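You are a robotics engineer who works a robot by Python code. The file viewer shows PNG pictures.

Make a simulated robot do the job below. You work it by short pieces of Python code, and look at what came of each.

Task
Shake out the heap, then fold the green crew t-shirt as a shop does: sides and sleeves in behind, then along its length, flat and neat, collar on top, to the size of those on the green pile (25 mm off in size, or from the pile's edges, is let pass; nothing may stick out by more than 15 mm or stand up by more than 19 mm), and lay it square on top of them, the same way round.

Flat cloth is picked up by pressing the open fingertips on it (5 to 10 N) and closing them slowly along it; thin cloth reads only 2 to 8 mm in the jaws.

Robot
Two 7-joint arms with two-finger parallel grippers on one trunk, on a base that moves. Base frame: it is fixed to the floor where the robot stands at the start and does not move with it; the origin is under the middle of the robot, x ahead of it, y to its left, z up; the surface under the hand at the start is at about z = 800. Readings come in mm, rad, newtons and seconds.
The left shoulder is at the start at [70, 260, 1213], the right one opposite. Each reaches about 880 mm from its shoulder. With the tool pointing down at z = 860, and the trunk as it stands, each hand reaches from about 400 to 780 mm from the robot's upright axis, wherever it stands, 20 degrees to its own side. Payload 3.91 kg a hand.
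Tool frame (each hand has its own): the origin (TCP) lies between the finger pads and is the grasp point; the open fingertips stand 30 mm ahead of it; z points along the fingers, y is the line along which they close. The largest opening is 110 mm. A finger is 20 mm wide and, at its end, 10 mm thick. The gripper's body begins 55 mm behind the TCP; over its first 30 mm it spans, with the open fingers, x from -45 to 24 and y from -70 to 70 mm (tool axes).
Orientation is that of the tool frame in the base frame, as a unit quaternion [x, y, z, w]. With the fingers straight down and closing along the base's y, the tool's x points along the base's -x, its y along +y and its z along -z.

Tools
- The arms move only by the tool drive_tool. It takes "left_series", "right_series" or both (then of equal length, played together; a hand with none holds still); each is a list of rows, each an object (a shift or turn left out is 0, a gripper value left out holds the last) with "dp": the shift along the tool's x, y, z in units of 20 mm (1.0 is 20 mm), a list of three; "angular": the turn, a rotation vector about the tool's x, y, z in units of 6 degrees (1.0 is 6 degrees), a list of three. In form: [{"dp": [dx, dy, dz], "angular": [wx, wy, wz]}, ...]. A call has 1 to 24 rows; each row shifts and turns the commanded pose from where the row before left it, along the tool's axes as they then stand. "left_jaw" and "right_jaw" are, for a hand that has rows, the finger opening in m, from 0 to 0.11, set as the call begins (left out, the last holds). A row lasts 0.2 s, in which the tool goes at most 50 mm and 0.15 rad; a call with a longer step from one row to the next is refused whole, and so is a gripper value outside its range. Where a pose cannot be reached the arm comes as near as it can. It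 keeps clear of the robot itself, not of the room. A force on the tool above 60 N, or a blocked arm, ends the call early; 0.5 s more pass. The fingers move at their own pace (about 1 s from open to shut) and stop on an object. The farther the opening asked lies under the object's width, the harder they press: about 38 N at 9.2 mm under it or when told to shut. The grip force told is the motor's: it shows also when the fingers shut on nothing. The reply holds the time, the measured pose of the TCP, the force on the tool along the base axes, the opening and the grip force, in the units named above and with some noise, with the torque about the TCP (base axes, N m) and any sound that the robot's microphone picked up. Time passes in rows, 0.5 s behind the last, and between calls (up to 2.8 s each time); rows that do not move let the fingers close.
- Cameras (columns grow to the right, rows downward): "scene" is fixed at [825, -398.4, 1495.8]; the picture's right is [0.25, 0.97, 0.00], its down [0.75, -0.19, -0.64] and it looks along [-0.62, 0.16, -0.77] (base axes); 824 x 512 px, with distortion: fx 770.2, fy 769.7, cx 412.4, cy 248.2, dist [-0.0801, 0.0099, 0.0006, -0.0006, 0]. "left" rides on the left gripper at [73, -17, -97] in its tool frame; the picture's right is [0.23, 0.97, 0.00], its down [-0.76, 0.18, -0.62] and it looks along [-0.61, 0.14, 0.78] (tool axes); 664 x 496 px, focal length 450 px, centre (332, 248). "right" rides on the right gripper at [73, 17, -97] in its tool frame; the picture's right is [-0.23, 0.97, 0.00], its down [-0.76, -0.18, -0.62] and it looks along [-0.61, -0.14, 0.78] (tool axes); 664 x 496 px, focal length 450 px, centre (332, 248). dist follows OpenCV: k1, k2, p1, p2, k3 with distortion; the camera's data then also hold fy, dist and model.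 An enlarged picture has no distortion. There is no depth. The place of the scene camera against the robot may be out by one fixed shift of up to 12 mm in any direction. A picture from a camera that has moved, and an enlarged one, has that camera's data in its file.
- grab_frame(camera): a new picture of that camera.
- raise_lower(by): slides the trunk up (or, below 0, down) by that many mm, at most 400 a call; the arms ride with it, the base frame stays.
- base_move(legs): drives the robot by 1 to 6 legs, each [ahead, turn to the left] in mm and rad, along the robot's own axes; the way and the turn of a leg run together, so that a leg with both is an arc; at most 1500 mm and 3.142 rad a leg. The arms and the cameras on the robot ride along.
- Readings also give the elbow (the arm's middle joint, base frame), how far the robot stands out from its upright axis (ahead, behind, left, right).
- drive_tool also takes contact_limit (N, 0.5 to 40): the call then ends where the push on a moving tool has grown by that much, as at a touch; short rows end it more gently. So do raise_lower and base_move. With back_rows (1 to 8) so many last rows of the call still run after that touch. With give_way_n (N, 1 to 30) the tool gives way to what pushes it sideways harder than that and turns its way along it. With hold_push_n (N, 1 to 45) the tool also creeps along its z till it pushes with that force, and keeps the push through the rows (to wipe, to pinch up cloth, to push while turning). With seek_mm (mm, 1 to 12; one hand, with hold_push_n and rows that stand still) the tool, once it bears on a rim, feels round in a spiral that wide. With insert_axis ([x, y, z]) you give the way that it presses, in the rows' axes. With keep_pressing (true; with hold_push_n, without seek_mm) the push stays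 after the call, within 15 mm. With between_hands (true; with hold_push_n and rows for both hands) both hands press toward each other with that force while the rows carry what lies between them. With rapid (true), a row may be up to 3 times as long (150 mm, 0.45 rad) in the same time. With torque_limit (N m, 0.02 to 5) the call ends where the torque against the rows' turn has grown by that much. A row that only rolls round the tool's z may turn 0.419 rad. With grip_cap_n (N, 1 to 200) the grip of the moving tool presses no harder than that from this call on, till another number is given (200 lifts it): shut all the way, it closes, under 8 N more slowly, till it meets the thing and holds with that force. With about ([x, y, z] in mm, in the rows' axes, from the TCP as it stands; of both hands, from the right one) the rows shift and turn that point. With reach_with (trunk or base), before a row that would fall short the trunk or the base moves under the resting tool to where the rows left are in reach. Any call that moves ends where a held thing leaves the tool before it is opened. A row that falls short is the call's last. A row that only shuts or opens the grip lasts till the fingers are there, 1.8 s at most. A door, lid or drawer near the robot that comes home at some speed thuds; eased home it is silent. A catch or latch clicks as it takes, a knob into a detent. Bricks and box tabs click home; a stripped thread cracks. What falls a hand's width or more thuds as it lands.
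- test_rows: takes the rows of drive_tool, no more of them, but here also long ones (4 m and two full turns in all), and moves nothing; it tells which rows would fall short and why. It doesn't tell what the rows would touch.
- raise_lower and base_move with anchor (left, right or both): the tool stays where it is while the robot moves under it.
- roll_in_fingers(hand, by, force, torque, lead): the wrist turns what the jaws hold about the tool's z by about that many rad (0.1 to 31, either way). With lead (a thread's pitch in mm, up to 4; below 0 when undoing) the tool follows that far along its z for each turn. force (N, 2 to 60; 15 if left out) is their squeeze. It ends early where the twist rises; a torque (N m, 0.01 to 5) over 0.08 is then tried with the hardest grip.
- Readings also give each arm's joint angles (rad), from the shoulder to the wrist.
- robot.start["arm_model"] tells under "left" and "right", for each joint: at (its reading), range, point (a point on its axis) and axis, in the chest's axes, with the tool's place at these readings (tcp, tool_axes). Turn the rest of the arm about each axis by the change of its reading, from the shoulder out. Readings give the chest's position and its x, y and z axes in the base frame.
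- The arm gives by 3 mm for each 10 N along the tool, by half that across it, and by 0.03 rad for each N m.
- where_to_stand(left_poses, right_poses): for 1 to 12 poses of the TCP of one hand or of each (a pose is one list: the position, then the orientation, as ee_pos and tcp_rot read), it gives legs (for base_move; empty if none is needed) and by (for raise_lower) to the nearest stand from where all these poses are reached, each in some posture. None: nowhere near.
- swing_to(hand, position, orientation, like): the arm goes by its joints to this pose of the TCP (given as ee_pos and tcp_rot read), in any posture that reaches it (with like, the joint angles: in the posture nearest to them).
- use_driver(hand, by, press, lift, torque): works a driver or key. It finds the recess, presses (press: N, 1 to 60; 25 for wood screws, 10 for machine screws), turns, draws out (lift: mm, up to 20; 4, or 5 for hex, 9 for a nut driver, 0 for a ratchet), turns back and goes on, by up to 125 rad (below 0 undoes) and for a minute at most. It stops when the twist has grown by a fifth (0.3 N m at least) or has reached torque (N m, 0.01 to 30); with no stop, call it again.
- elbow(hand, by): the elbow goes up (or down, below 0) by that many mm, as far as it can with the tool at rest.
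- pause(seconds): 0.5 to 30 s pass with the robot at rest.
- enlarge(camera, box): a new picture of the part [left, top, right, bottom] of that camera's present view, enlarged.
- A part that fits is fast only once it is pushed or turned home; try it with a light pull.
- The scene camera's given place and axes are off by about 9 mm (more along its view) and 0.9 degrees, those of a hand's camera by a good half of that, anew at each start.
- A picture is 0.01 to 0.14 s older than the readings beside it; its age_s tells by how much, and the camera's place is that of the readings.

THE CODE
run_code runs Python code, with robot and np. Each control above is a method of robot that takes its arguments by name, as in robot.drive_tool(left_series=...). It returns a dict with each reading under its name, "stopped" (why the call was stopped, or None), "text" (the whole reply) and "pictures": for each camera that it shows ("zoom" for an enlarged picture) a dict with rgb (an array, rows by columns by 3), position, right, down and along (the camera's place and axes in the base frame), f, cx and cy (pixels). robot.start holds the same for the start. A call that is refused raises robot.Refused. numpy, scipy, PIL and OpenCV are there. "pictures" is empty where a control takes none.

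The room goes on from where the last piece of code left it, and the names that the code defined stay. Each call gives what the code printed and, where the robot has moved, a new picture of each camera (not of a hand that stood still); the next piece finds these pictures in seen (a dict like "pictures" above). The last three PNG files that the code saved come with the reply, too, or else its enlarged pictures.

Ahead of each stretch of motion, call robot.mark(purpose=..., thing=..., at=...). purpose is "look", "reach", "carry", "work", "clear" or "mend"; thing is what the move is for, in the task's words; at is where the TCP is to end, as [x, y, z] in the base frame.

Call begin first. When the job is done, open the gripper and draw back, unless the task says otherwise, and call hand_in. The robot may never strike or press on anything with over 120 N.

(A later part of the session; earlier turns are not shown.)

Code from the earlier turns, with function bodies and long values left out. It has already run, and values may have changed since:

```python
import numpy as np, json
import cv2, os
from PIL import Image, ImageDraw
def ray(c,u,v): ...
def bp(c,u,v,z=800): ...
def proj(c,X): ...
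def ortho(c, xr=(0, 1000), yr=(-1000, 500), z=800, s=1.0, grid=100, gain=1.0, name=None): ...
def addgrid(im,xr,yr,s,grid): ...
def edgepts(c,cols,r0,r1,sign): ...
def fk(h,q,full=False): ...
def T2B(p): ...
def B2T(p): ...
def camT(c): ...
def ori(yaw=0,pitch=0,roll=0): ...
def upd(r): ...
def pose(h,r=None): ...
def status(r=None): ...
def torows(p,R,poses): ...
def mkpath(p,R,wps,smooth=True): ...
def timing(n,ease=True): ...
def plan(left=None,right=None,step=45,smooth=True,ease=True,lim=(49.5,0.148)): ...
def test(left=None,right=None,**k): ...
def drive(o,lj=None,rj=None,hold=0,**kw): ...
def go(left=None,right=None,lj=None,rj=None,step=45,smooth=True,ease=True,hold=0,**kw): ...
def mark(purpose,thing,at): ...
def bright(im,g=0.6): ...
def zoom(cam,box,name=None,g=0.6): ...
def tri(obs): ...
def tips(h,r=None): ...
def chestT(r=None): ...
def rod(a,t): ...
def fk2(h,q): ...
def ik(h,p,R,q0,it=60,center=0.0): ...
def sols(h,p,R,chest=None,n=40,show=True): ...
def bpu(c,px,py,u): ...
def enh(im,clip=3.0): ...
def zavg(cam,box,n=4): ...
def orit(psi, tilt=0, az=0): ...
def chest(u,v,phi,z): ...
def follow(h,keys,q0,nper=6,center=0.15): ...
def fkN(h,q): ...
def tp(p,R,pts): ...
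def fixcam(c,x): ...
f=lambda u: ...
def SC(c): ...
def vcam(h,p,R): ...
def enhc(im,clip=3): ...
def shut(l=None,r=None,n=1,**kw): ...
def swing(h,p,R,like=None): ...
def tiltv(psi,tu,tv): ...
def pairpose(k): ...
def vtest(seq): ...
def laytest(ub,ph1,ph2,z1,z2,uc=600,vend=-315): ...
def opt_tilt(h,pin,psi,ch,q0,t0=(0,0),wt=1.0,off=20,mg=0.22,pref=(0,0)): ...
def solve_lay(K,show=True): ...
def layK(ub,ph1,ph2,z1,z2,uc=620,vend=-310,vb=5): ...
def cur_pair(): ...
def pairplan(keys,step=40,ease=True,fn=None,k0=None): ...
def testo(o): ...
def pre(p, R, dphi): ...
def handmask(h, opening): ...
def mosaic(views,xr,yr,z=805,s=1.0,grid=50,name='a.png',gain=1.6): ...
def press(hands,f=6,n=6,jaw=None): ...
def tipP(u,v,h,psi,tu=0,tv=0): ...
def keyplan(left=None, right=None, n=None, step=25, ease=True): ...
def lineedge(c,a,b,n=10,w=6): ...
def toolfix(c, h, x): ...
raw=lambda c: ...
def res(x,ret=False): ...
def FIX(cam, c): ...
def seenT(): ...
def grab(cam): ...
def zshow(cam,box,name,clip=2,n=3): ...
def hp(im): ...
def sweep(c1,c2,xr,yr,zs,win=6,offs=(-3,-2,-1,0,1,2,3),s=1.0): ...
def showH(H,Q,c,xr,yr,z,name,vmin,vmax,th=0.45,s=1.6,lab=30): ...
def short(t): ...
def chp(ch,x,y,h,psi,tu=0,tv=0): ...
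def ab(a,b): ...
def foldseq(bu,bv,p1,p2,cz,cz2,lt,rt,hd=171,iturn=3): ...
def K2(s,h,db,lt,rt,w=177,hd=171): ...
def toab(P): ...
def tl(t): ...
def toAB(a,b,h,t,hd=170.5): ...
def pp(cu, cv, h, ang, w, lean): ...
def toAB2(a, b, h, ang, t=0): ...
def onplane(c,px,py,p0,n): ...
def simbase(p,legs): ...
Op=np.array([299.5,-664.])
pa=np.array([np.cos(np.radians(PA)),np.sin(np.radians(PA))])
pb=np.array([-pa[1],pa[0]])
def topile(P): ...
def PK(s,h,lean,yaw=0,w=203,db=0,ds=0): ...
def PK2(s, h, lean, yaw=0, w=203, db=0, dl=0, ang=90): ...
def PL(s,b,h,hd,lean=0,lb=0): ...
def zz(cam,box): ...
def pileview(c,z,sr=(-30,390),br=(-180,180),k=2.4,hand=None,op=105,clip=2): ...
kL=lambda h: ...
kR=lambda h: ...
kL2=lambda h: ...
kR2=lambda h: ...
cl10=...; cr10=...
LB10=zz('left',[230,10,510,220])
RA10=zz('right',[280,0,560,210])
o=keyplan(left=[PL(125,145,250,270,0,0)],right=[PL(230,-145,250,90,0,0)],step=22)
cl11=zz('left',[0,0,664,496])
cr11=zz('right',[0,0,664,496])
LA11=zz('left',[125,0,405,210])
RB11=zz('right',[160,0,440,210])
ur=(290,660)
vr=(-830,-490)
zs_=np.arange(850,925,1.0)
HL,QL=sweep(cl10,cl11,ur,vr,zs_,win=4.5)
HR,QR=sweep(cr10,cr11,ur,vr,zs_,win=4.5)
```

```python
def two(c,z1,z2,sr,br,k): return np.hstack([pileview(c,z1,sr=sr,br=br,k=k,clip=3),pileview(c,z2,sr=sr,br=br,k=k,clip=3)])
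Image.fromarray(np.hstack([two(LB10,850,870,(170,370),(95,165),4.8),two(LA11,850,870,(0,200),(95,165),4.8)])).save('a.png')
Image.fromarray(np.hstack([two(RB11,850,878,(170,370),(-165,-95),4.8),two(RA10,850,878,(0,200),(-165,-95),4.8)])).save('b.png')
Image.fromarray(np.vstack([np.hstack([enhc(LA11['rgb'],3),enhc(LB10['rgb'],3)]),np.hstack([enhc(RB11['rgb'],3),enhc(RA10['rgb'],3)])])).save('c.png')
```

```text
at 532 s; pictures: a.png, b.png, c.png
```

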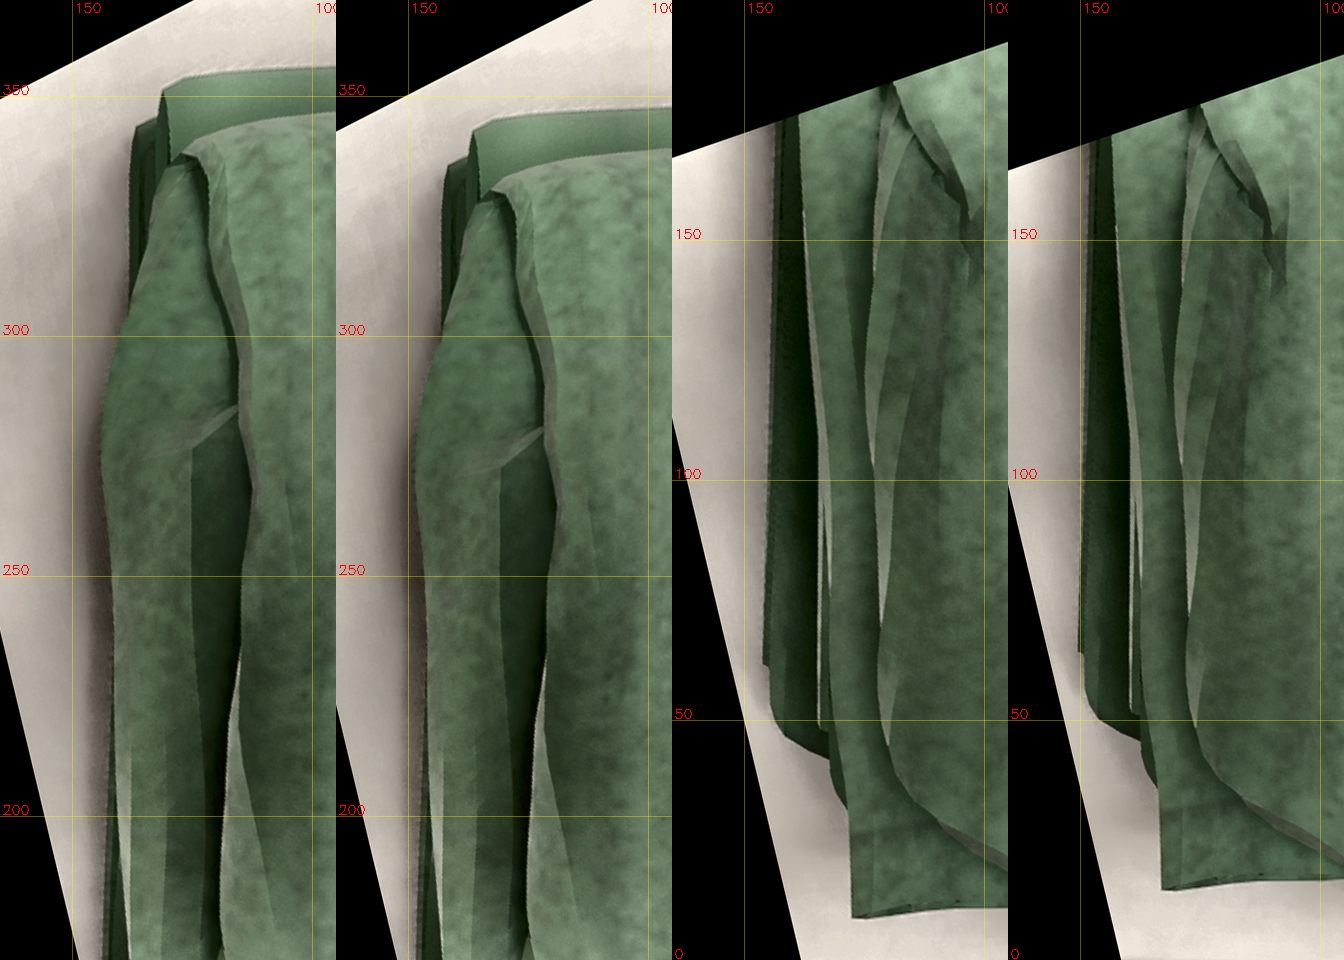

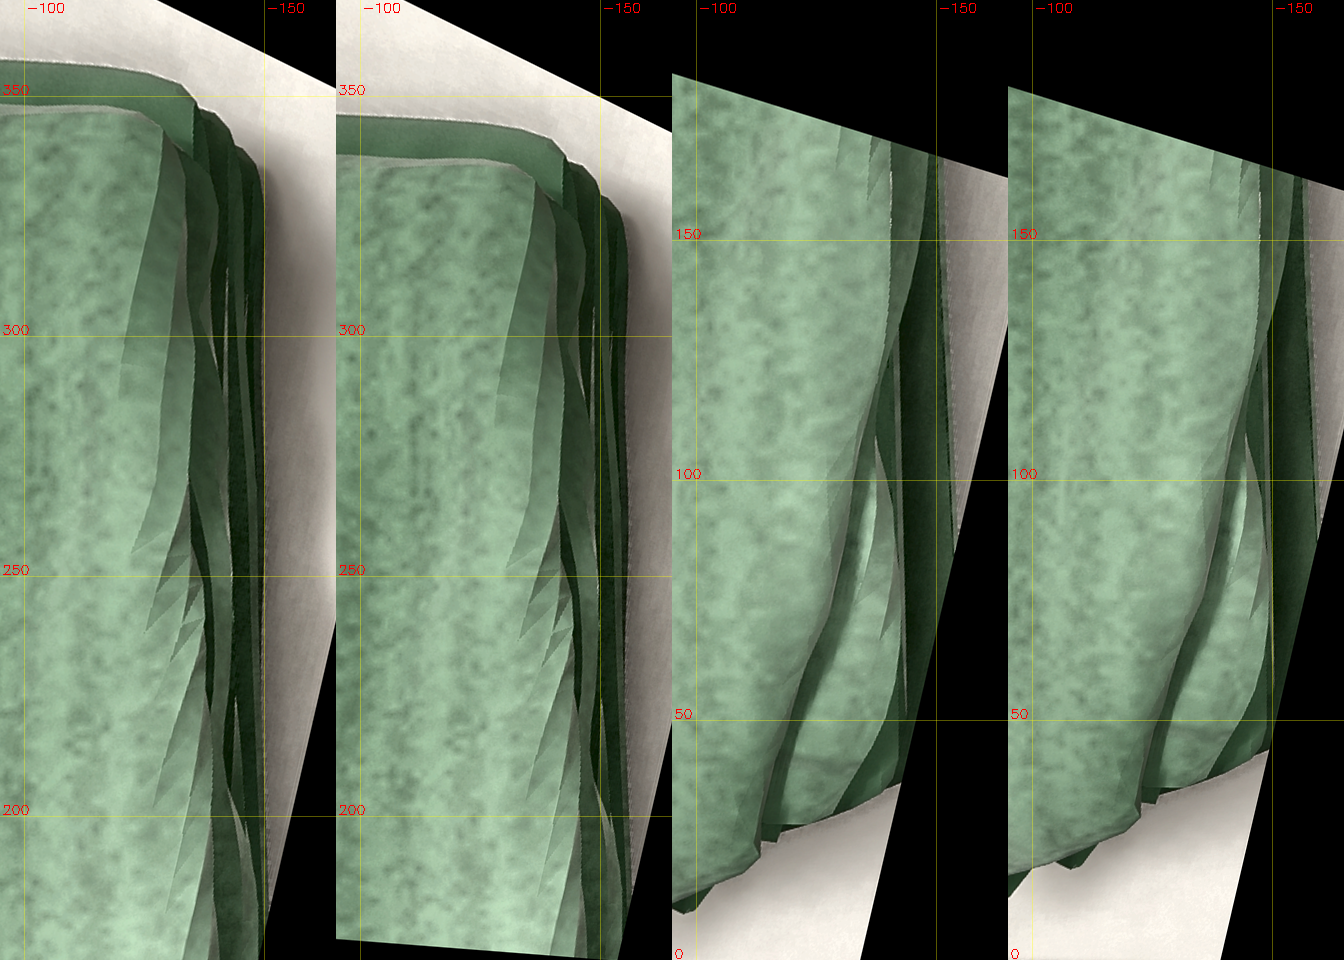

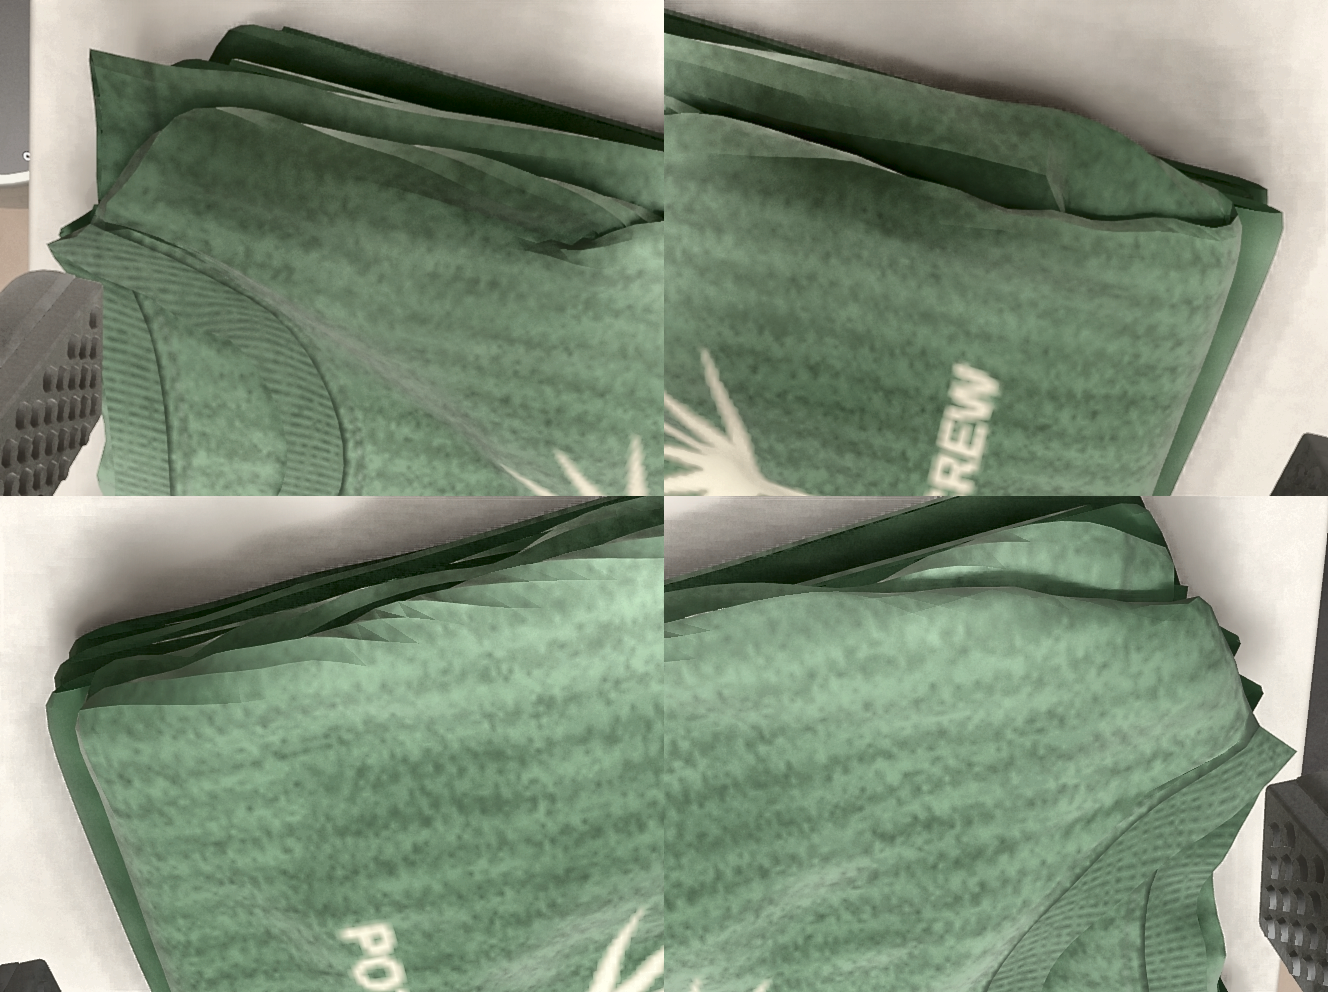

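```python
kL=lambda b,h:PL(238,b,h,270,0,-25); kR=lambda b,h:PL(210,-b,h,90,0,25)
o=keyplan(left=[kL(185,125),kL(172,70),kL(163,58.5)],right=[kR(188,125),kR(176,70),kR(167,58.5)],step=24)
if testo(o):
    mark('mend','bulging sides of the folded green t-shirt',tipP(*kL(129,58.5))[0])
    drive(o,lj=57,rj=74); status()
    for h in ('left','right'):
        p,R=pose(h); t=p+30*R[:,2]; print(h,topile(t),round(t[2],1))
```

```text
13 rows: every row is in reach
t 535.1 stopped None
  left [ 528.9 -478.6  886.4] z [ 0.01 -0.42 -0.91] y [ 1.    0.04 -0.  ] open 57.0 grip 0.0 F [-0.3 -0.8 -0.2] q [ 1.32  0.51 -1.98  1.47 -0.65  0.06  1.03] elb [ 404. -207. 1254.]
  right [ 517.9 -834.6  887.5] z [-0.01  0.42 -0.91] y [-1.   -0.04 -0.01] open 74.4 grip 0.1 F [-0.4 -0.5  0.3] q [ 1.36  0.56 -2.05  1.42 -0.65  0.21  0.81] elb [  365. -1064.  1268.]
  base [ -12.1 -612.2] -2.1 chest z 1350.4
left [237. 163.] 859.2
right [ 211. -167.] 860.3
at 535 s; pictures: scene, right, left
```

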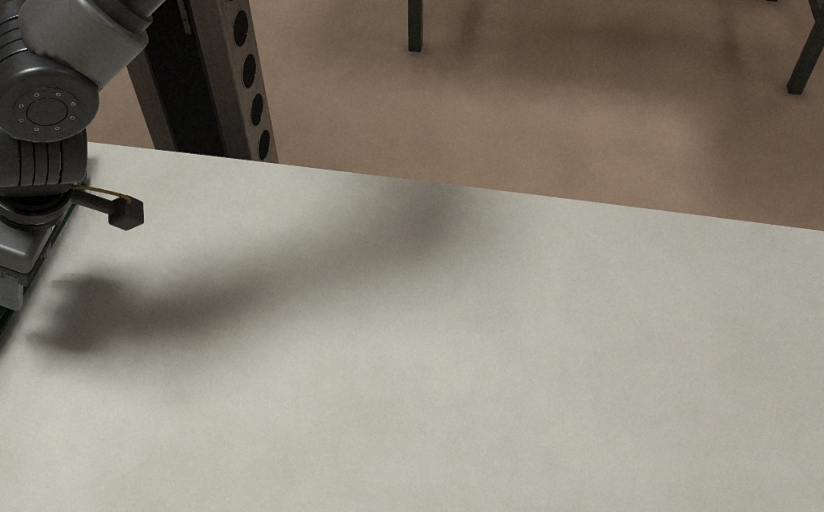

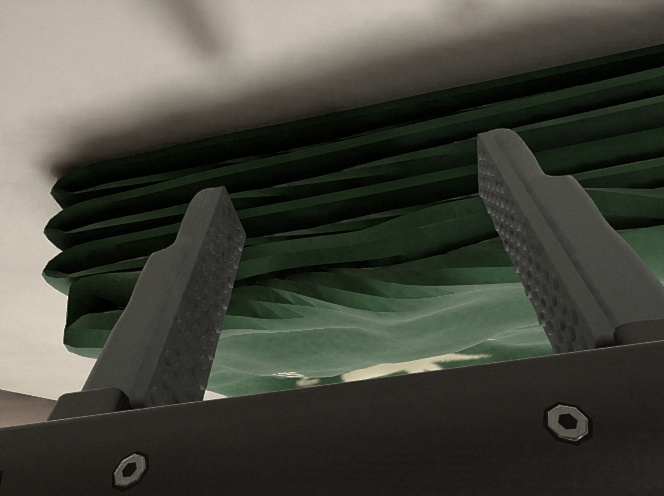

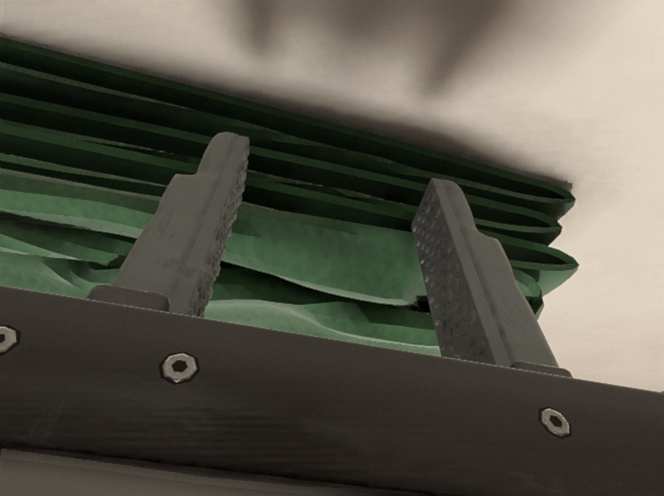

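```python
sl=zz('left',[0,0,664,496]); sr_=zz('right',[0,0,664,496])
def sideview(c,b,sr=(100,370),zr=(795,905),k=4.8,flip=False):
    ss=np.arange(sr[0],sr[1],1/k); zz_=np.arange(zr[1],zr[0],-1/k); Z,S=np.meshgrid(zz_,ss,indexing='ij')
    P=np.stack([Op[0]+S*pa[0]+b*pb[0],Op[1]+S*pa[1]+b*pb[1],Z],-1)-c['position']
    d=P@c['along']; x=c['cx']+c['f']*(P@c['right'])/d; y=c['cy']+c['f']*(P@c['down'])/d
    im=np.ascontiguousarray(cv2.remap(bright(enhc(c['rgb'],3),1/1.4),x.astype(np.float32),y.astype(np.float32),cv2.INTER_CUBIC))
    for z in range(800,zr[1],20):
        yy=int((zr[1]-z)*k); ov=im.copy(); cv2.line(ov,(0,yy),(im.shape[1],yy),(255,255,0),1); im=cv2.addWeighted(ov,.35,im,.65,0); cv2.putText(im,str(z),(2,yy-2),0,.45,(255,0,0),1)
    for s_ in range(int(np.ceil(sr[0]/50))*50,sr[1],50):
        xx=int((s_-sr[0])*k); ov=im.copy(); cv2.line(ov,(xx,0),(xx,im.shape[0]),(255,255,0),1); im=cv2.addWeighted(ov,.35,im,.65,0); cv2.putText(im,str(s_),(xx+2,12),0,.45,(255,0,0),1)
    return im
print(topile(sl['position']),sl['position'][2],topile(sr_['position']),sr_['position'][2])
Image.fromarray(np.vstack([sideview(sl,133),sideview(sr_,-138)])).save('a.png')
Image.fromarray(np.vstack([sideview(sl,147),sideview(sr_,-151)])).save('b.png')
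```

```text
[218. 283.] 946.030356938117 [ 200. -283.] 940.2340268636028
at 535 s; pictures: a.png, b.png
```

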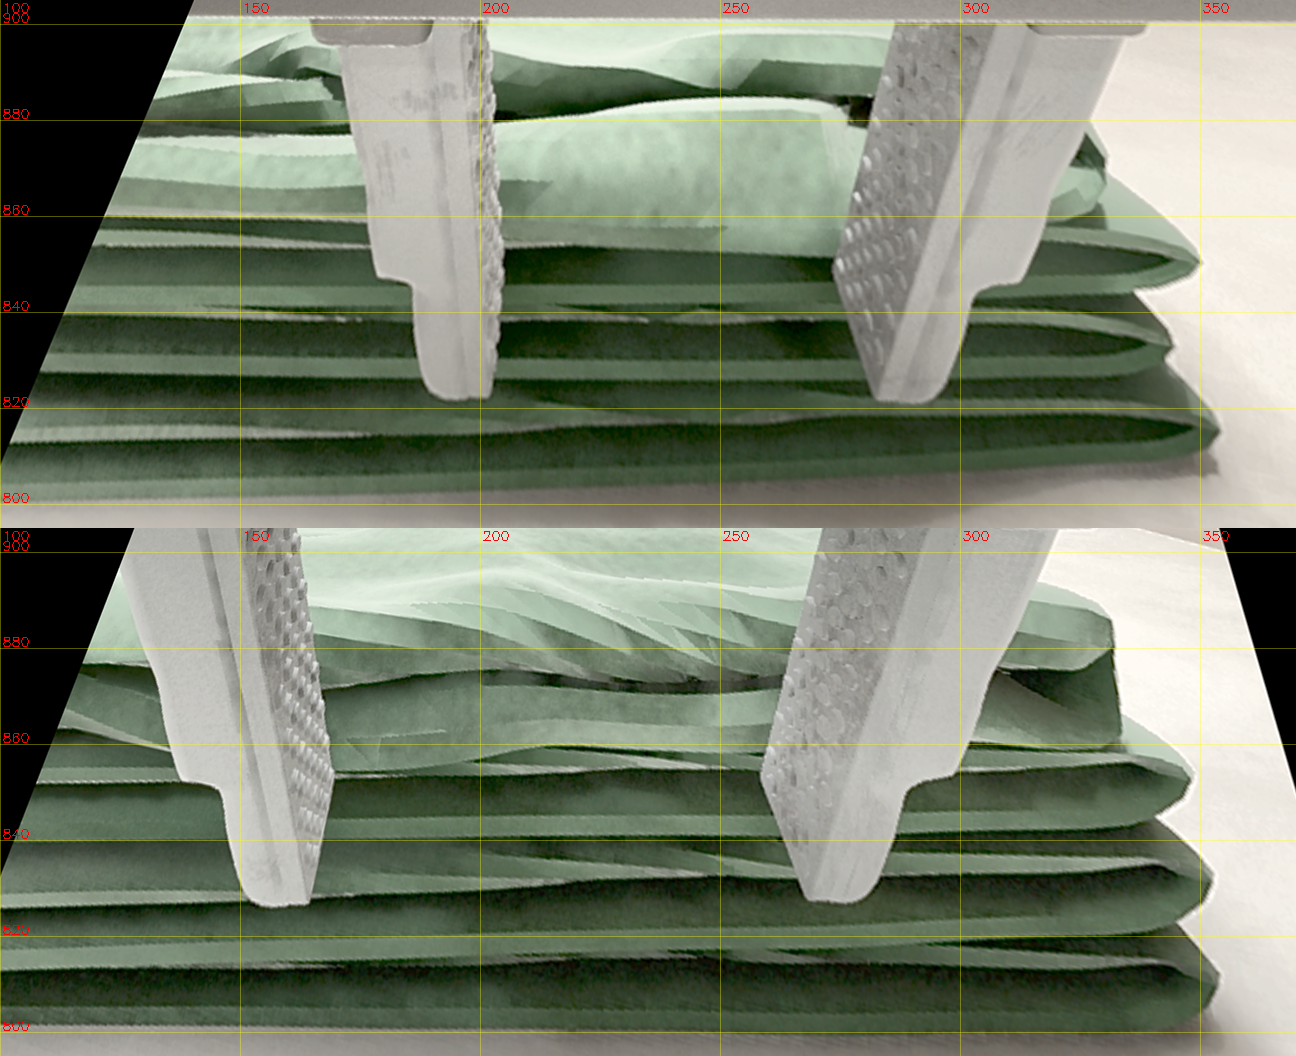

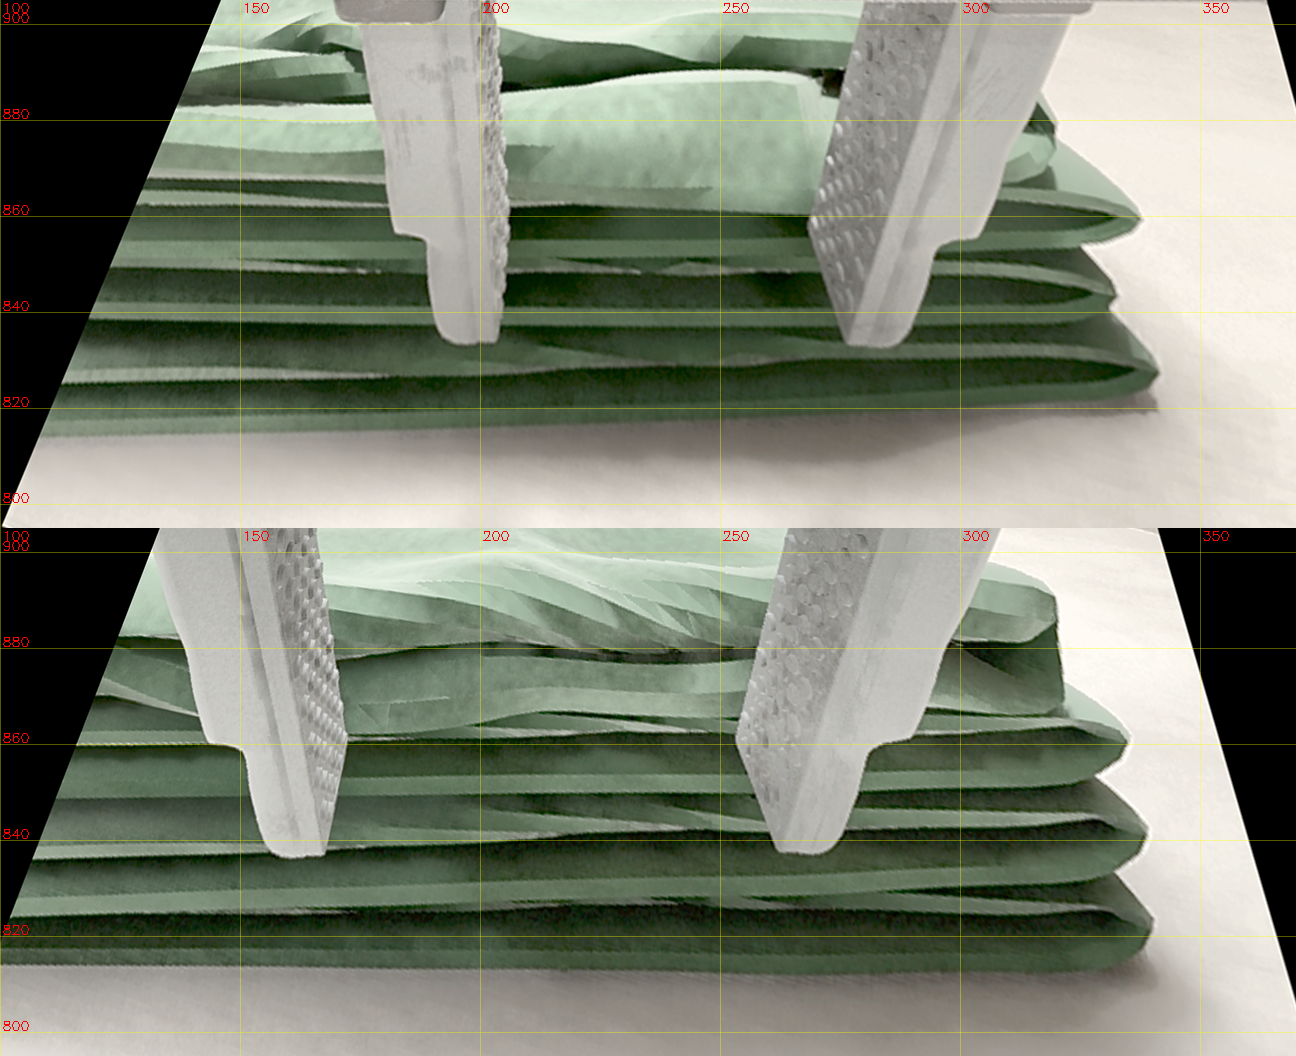

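```python
kL=lambda b,h,l=14:PL(238,b,h,270,0,-l); kR=lambda b,h,l=14:PL(210,-b,h,90,0,l)
o=keyplan(left=[kL(155,60),kL(130.5,60)],right=[kR(159,59.5),kR(132.5,59.5)],step=8)
mark('mend','bulging sides of the folded green t-shirt',tipP(*kL(130.5,60))[0])
drive(o,contact_limit=6); status()
for h in ('left','right'):
    p,R=pose(h); t=p+30*R[:,2]; print(h,topile(t),round(t[2],1))
Image.fromarray(np.hstack([enhc(grab('left')['rgb'],3),enhc(grab('right')['rgb'],3)])).save('a.png')
```

```text
t 537.2 stopped None
  left [ 531.3 -516.   891.8] z [ 0.01 -0.24 -0.97] y [ 1.    0.04 -0.  ] open 57.0 grip 0.0 F [-0.  -0.2 -0.7] q [ 1.37  0.33 -1.99  1.42 -0.84 -0.02  1.17] elb [ 429. -273. 1266.]
  right [ 515.2 -794.8  890.7] z [-0.01  0.25 -0.97] y [-1.   -0.04  0.  ] open 74.4 grip 0.0 F [-0.3 -1.   0.3] q [ 1.4   0.41 -2.05  1.45 -0.8   0.05  0.96] elb [  393. -1014.  1277.]
  base [ -12.1 -612.2] -2.1 chest z 1350.4
left [238. 131.] 862.7
right [ 210. -132.] 861.6
at 537 s; pictures: scene, right, left, a.png
```

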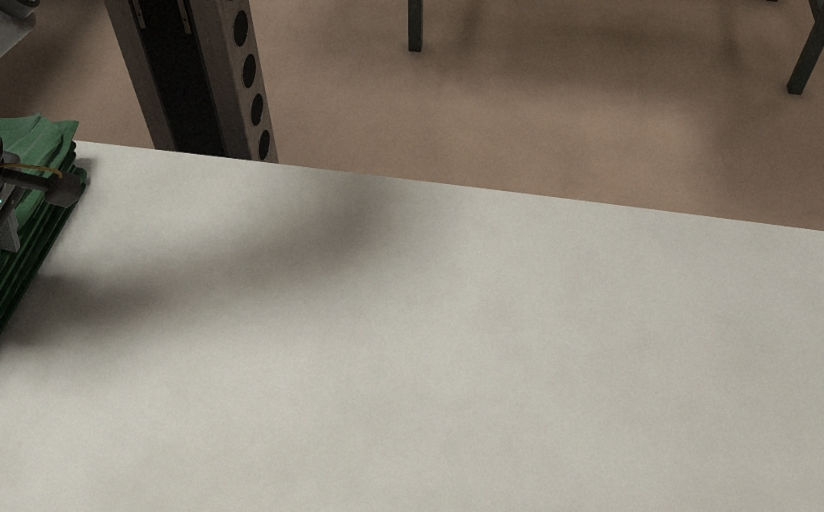

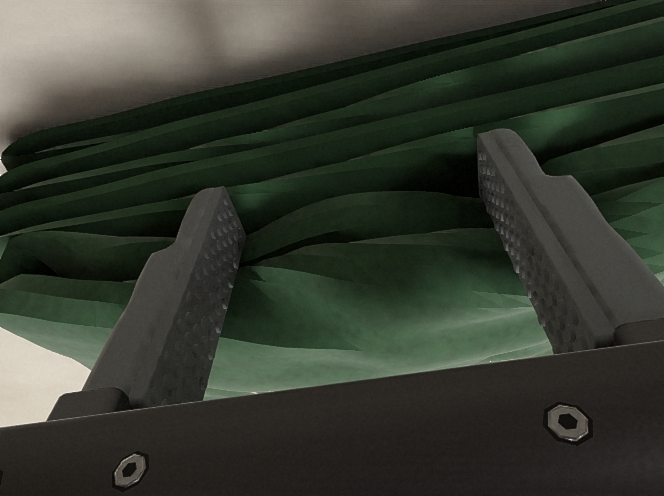

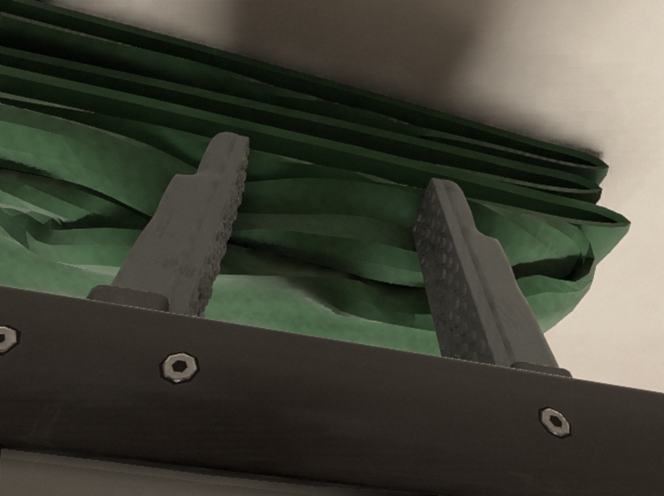

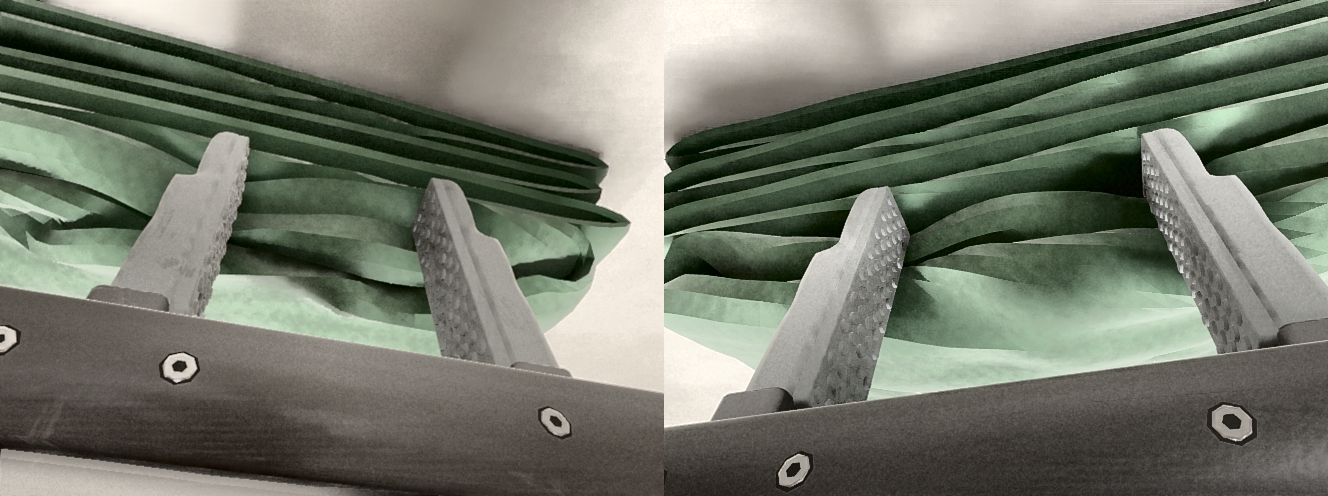

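```python
o=keyplan(left=[kL(150,68),kL(170,120,10),PL(230,145,250,270)],right=[kR(152,68),kR(172,120,10),PL(215,-145,250,90)],step=20)
mark('clear','folded green t-shirt',tipP(*PL(230,145,250,270))[0])
k=5
drive({h:v[:k] for h,v in o.items()}); drive({h:v[k:] for h,v in o.items()},lj=105,rj=105); status()
cl12=zz('left',[0,0,664,496]); cr12=zz('right',[0,0,664,496])
LB12=zz('left',[230,10,510,220]); LA12=zz('left',[0,0,280,210]); RB12=zz('right',[150,0,430,210]); RA12=zz('right',[384,0,664,210])
Image.fromarray(np.hstack([pileview(cl12,875,k=2),pileview(cr12,875,k=2)])).save('a.png')
Image.fromarray(np.hstack([pileview(c,866,sr=(40,370),br=br,k=3.2,clip=3) for c,br in [(cl10,(80,170)),(cl12,(80,170)),(cr11,(-170,-80)),(cr12,(-170,-80))]])).save('b.png')
```

```text
t 540.7 stopped None
  left [ 522.8 -509.3 1082.4] z [ 0. -0. -1.] y [1.   0.04 0.  ] open 105.6 grip 0.1 F [ 0.5 -0.6 -0.4] q [ 1.8   0.26 -1.97  1.68 -1.21  0.18  1.49] elb [ 437. -301. 1423.]
  right [ 520.2 -799.8 1082.5] z [-0.01 -0.   -1.  ] y [-1.   -0.04  0.01] open 105.4 grip 0.1 F [-0.2 -0.5  0.2] q [ 1.82  0.34 -2.01  1.68 -1.2   0.2   1.25] elb [ 401. -989. 1427.]
  base [ -12.1 -612.2] -2.1 chest z 1349.0
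at 541 s; pictures: scene, right, left, a.png, b.png
```

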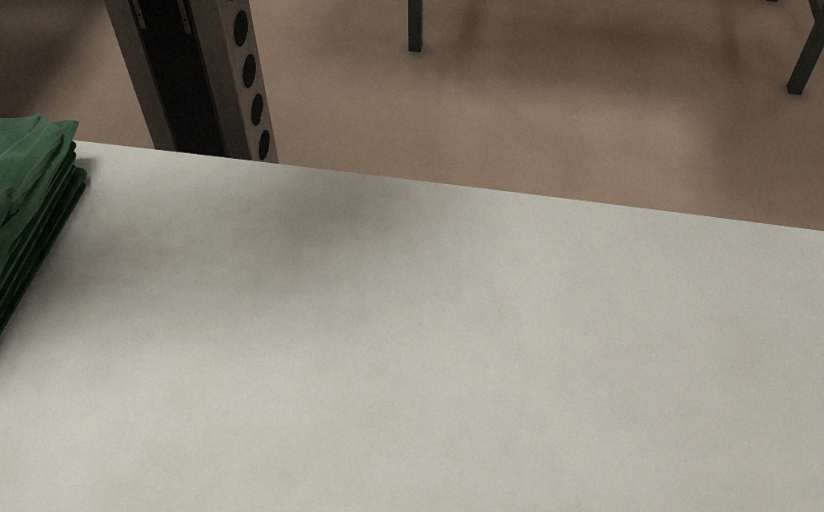

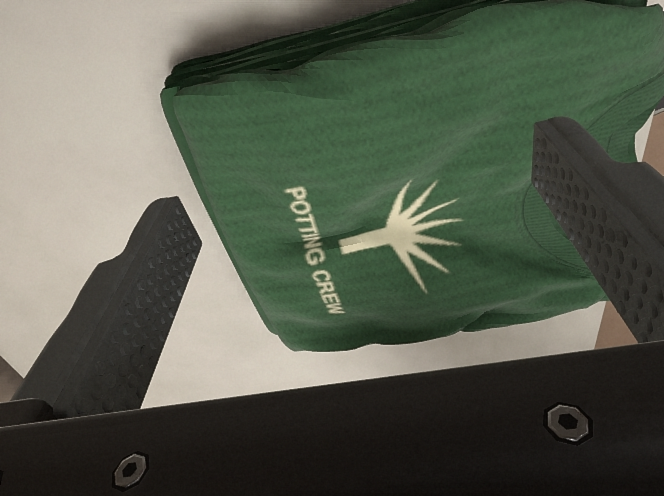

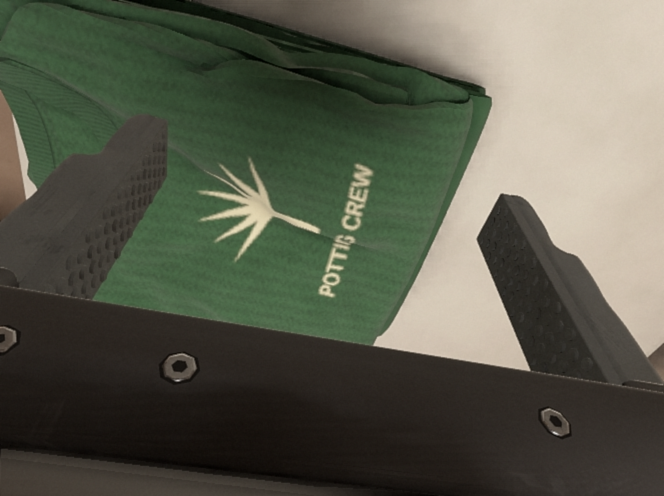

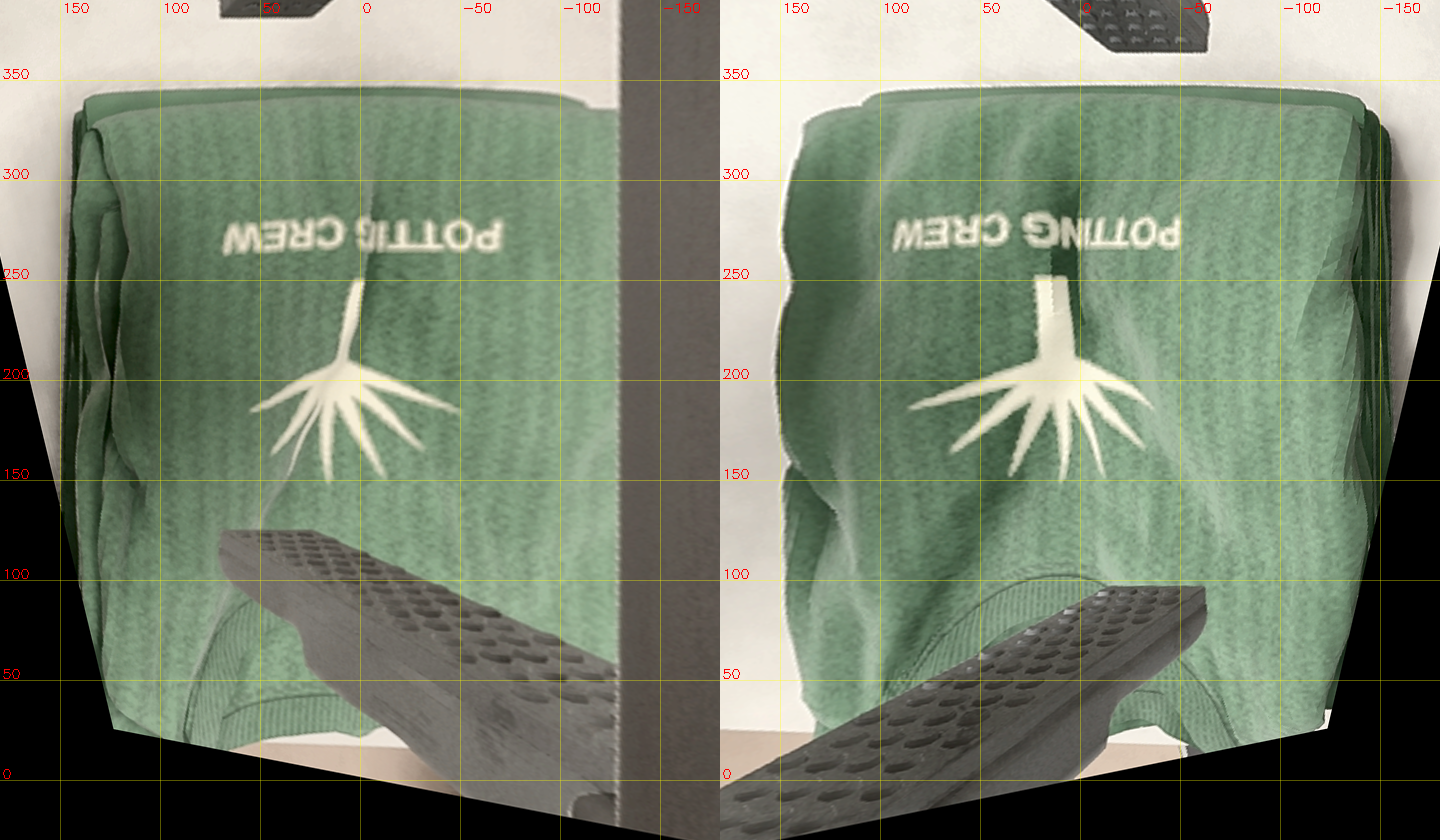

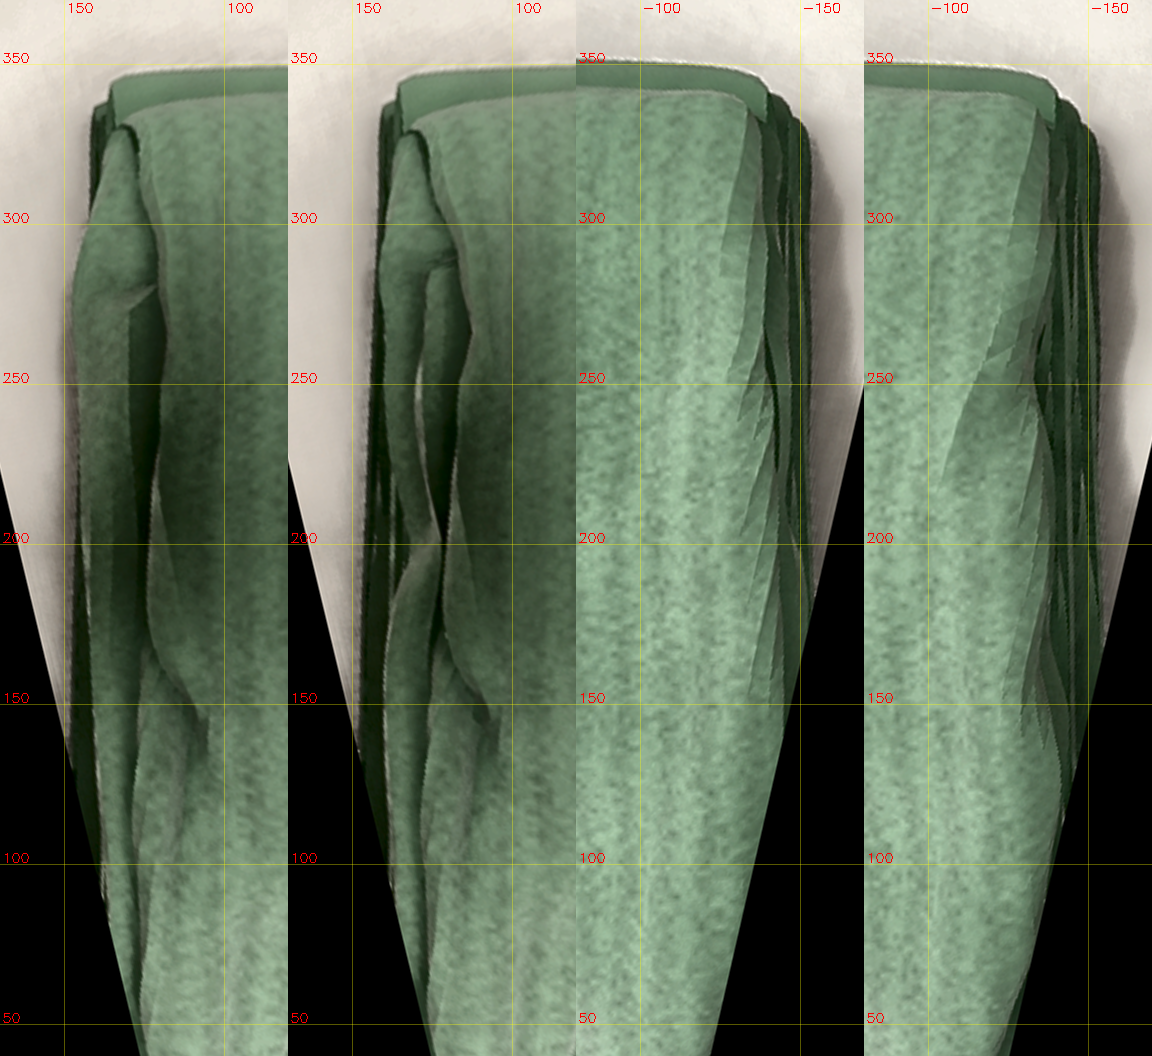

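```python
o=keyplan(left=[PL(125,145,250,270,0,0)],right=[PL(118,-145,250,90,0,0)],step=22)
mark('clear','folded green t-shirt',tipP(*PL(125,145,250,270))[0])
drive(o); status()
cl13=zz('left',[0,0,664,496]); cr13=zz('right',[0,0,664,496])
LA13=zz('left',[125,0,405,210]); LB13=zz('left',[355,20,635,230]); RA13=zz('right',[270,0,550,210]); RB13=zz('right',[30,10,310,220])
Image.fromarray(np.hstack([pileview(cl13,872,k=2),pileview(cr13,872,k=2)])).save('a.png')
ur=(290,660); vr=(-830,-490); zs_=np.arange(850,925,1.0)
HL,QL=sweep(cl12,cl13,ur,vr,zs_,win=4.5); showH(HL-56,QL,cl13,ur,vr,885,'b.png',801,871,s=1.9,lab=20)
HR,QR=sweep(cr12,cr13,ur,vr,zs_,win=4.5); showH(HR-56,QR,cr13,ur,vr,885,'c.png',801,871,s=1.9,lab=20)
```

```text
t 542.2 stopped None
  left [ 418.6 -513.3 1081.2] z [ 0. -0. -1.] y [1.   0.04 0.  ] open 105.6 grip 0.1 F [-0.1 -0.7  0. ] q [ 1.8   0.28 -1.9   2.1  -1.23  0.06  1.87] elb [ 435. -291. 1424.]
  right [ 424.1 -804.1 1081.2] z [ 0.01 -0.   -1.  ] y [-1.   -0.04 -0.01] open 105.4 grip 0.0 F [-0.6 -0.7  0.1] q [ 1.84  0.44 -1.98  2.11 -1.2   0.05  1.56] elb [  388. -1021.  1431.]
  base [ -12.1 -612.2] -2.1 chest z 1349.5
offset 0 score 0.75 parallax 0.36
offset 0 score 0.75 parallax 0.34
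at 542 s; pictures: scene, right, left, a.png, b.png, c.png
```

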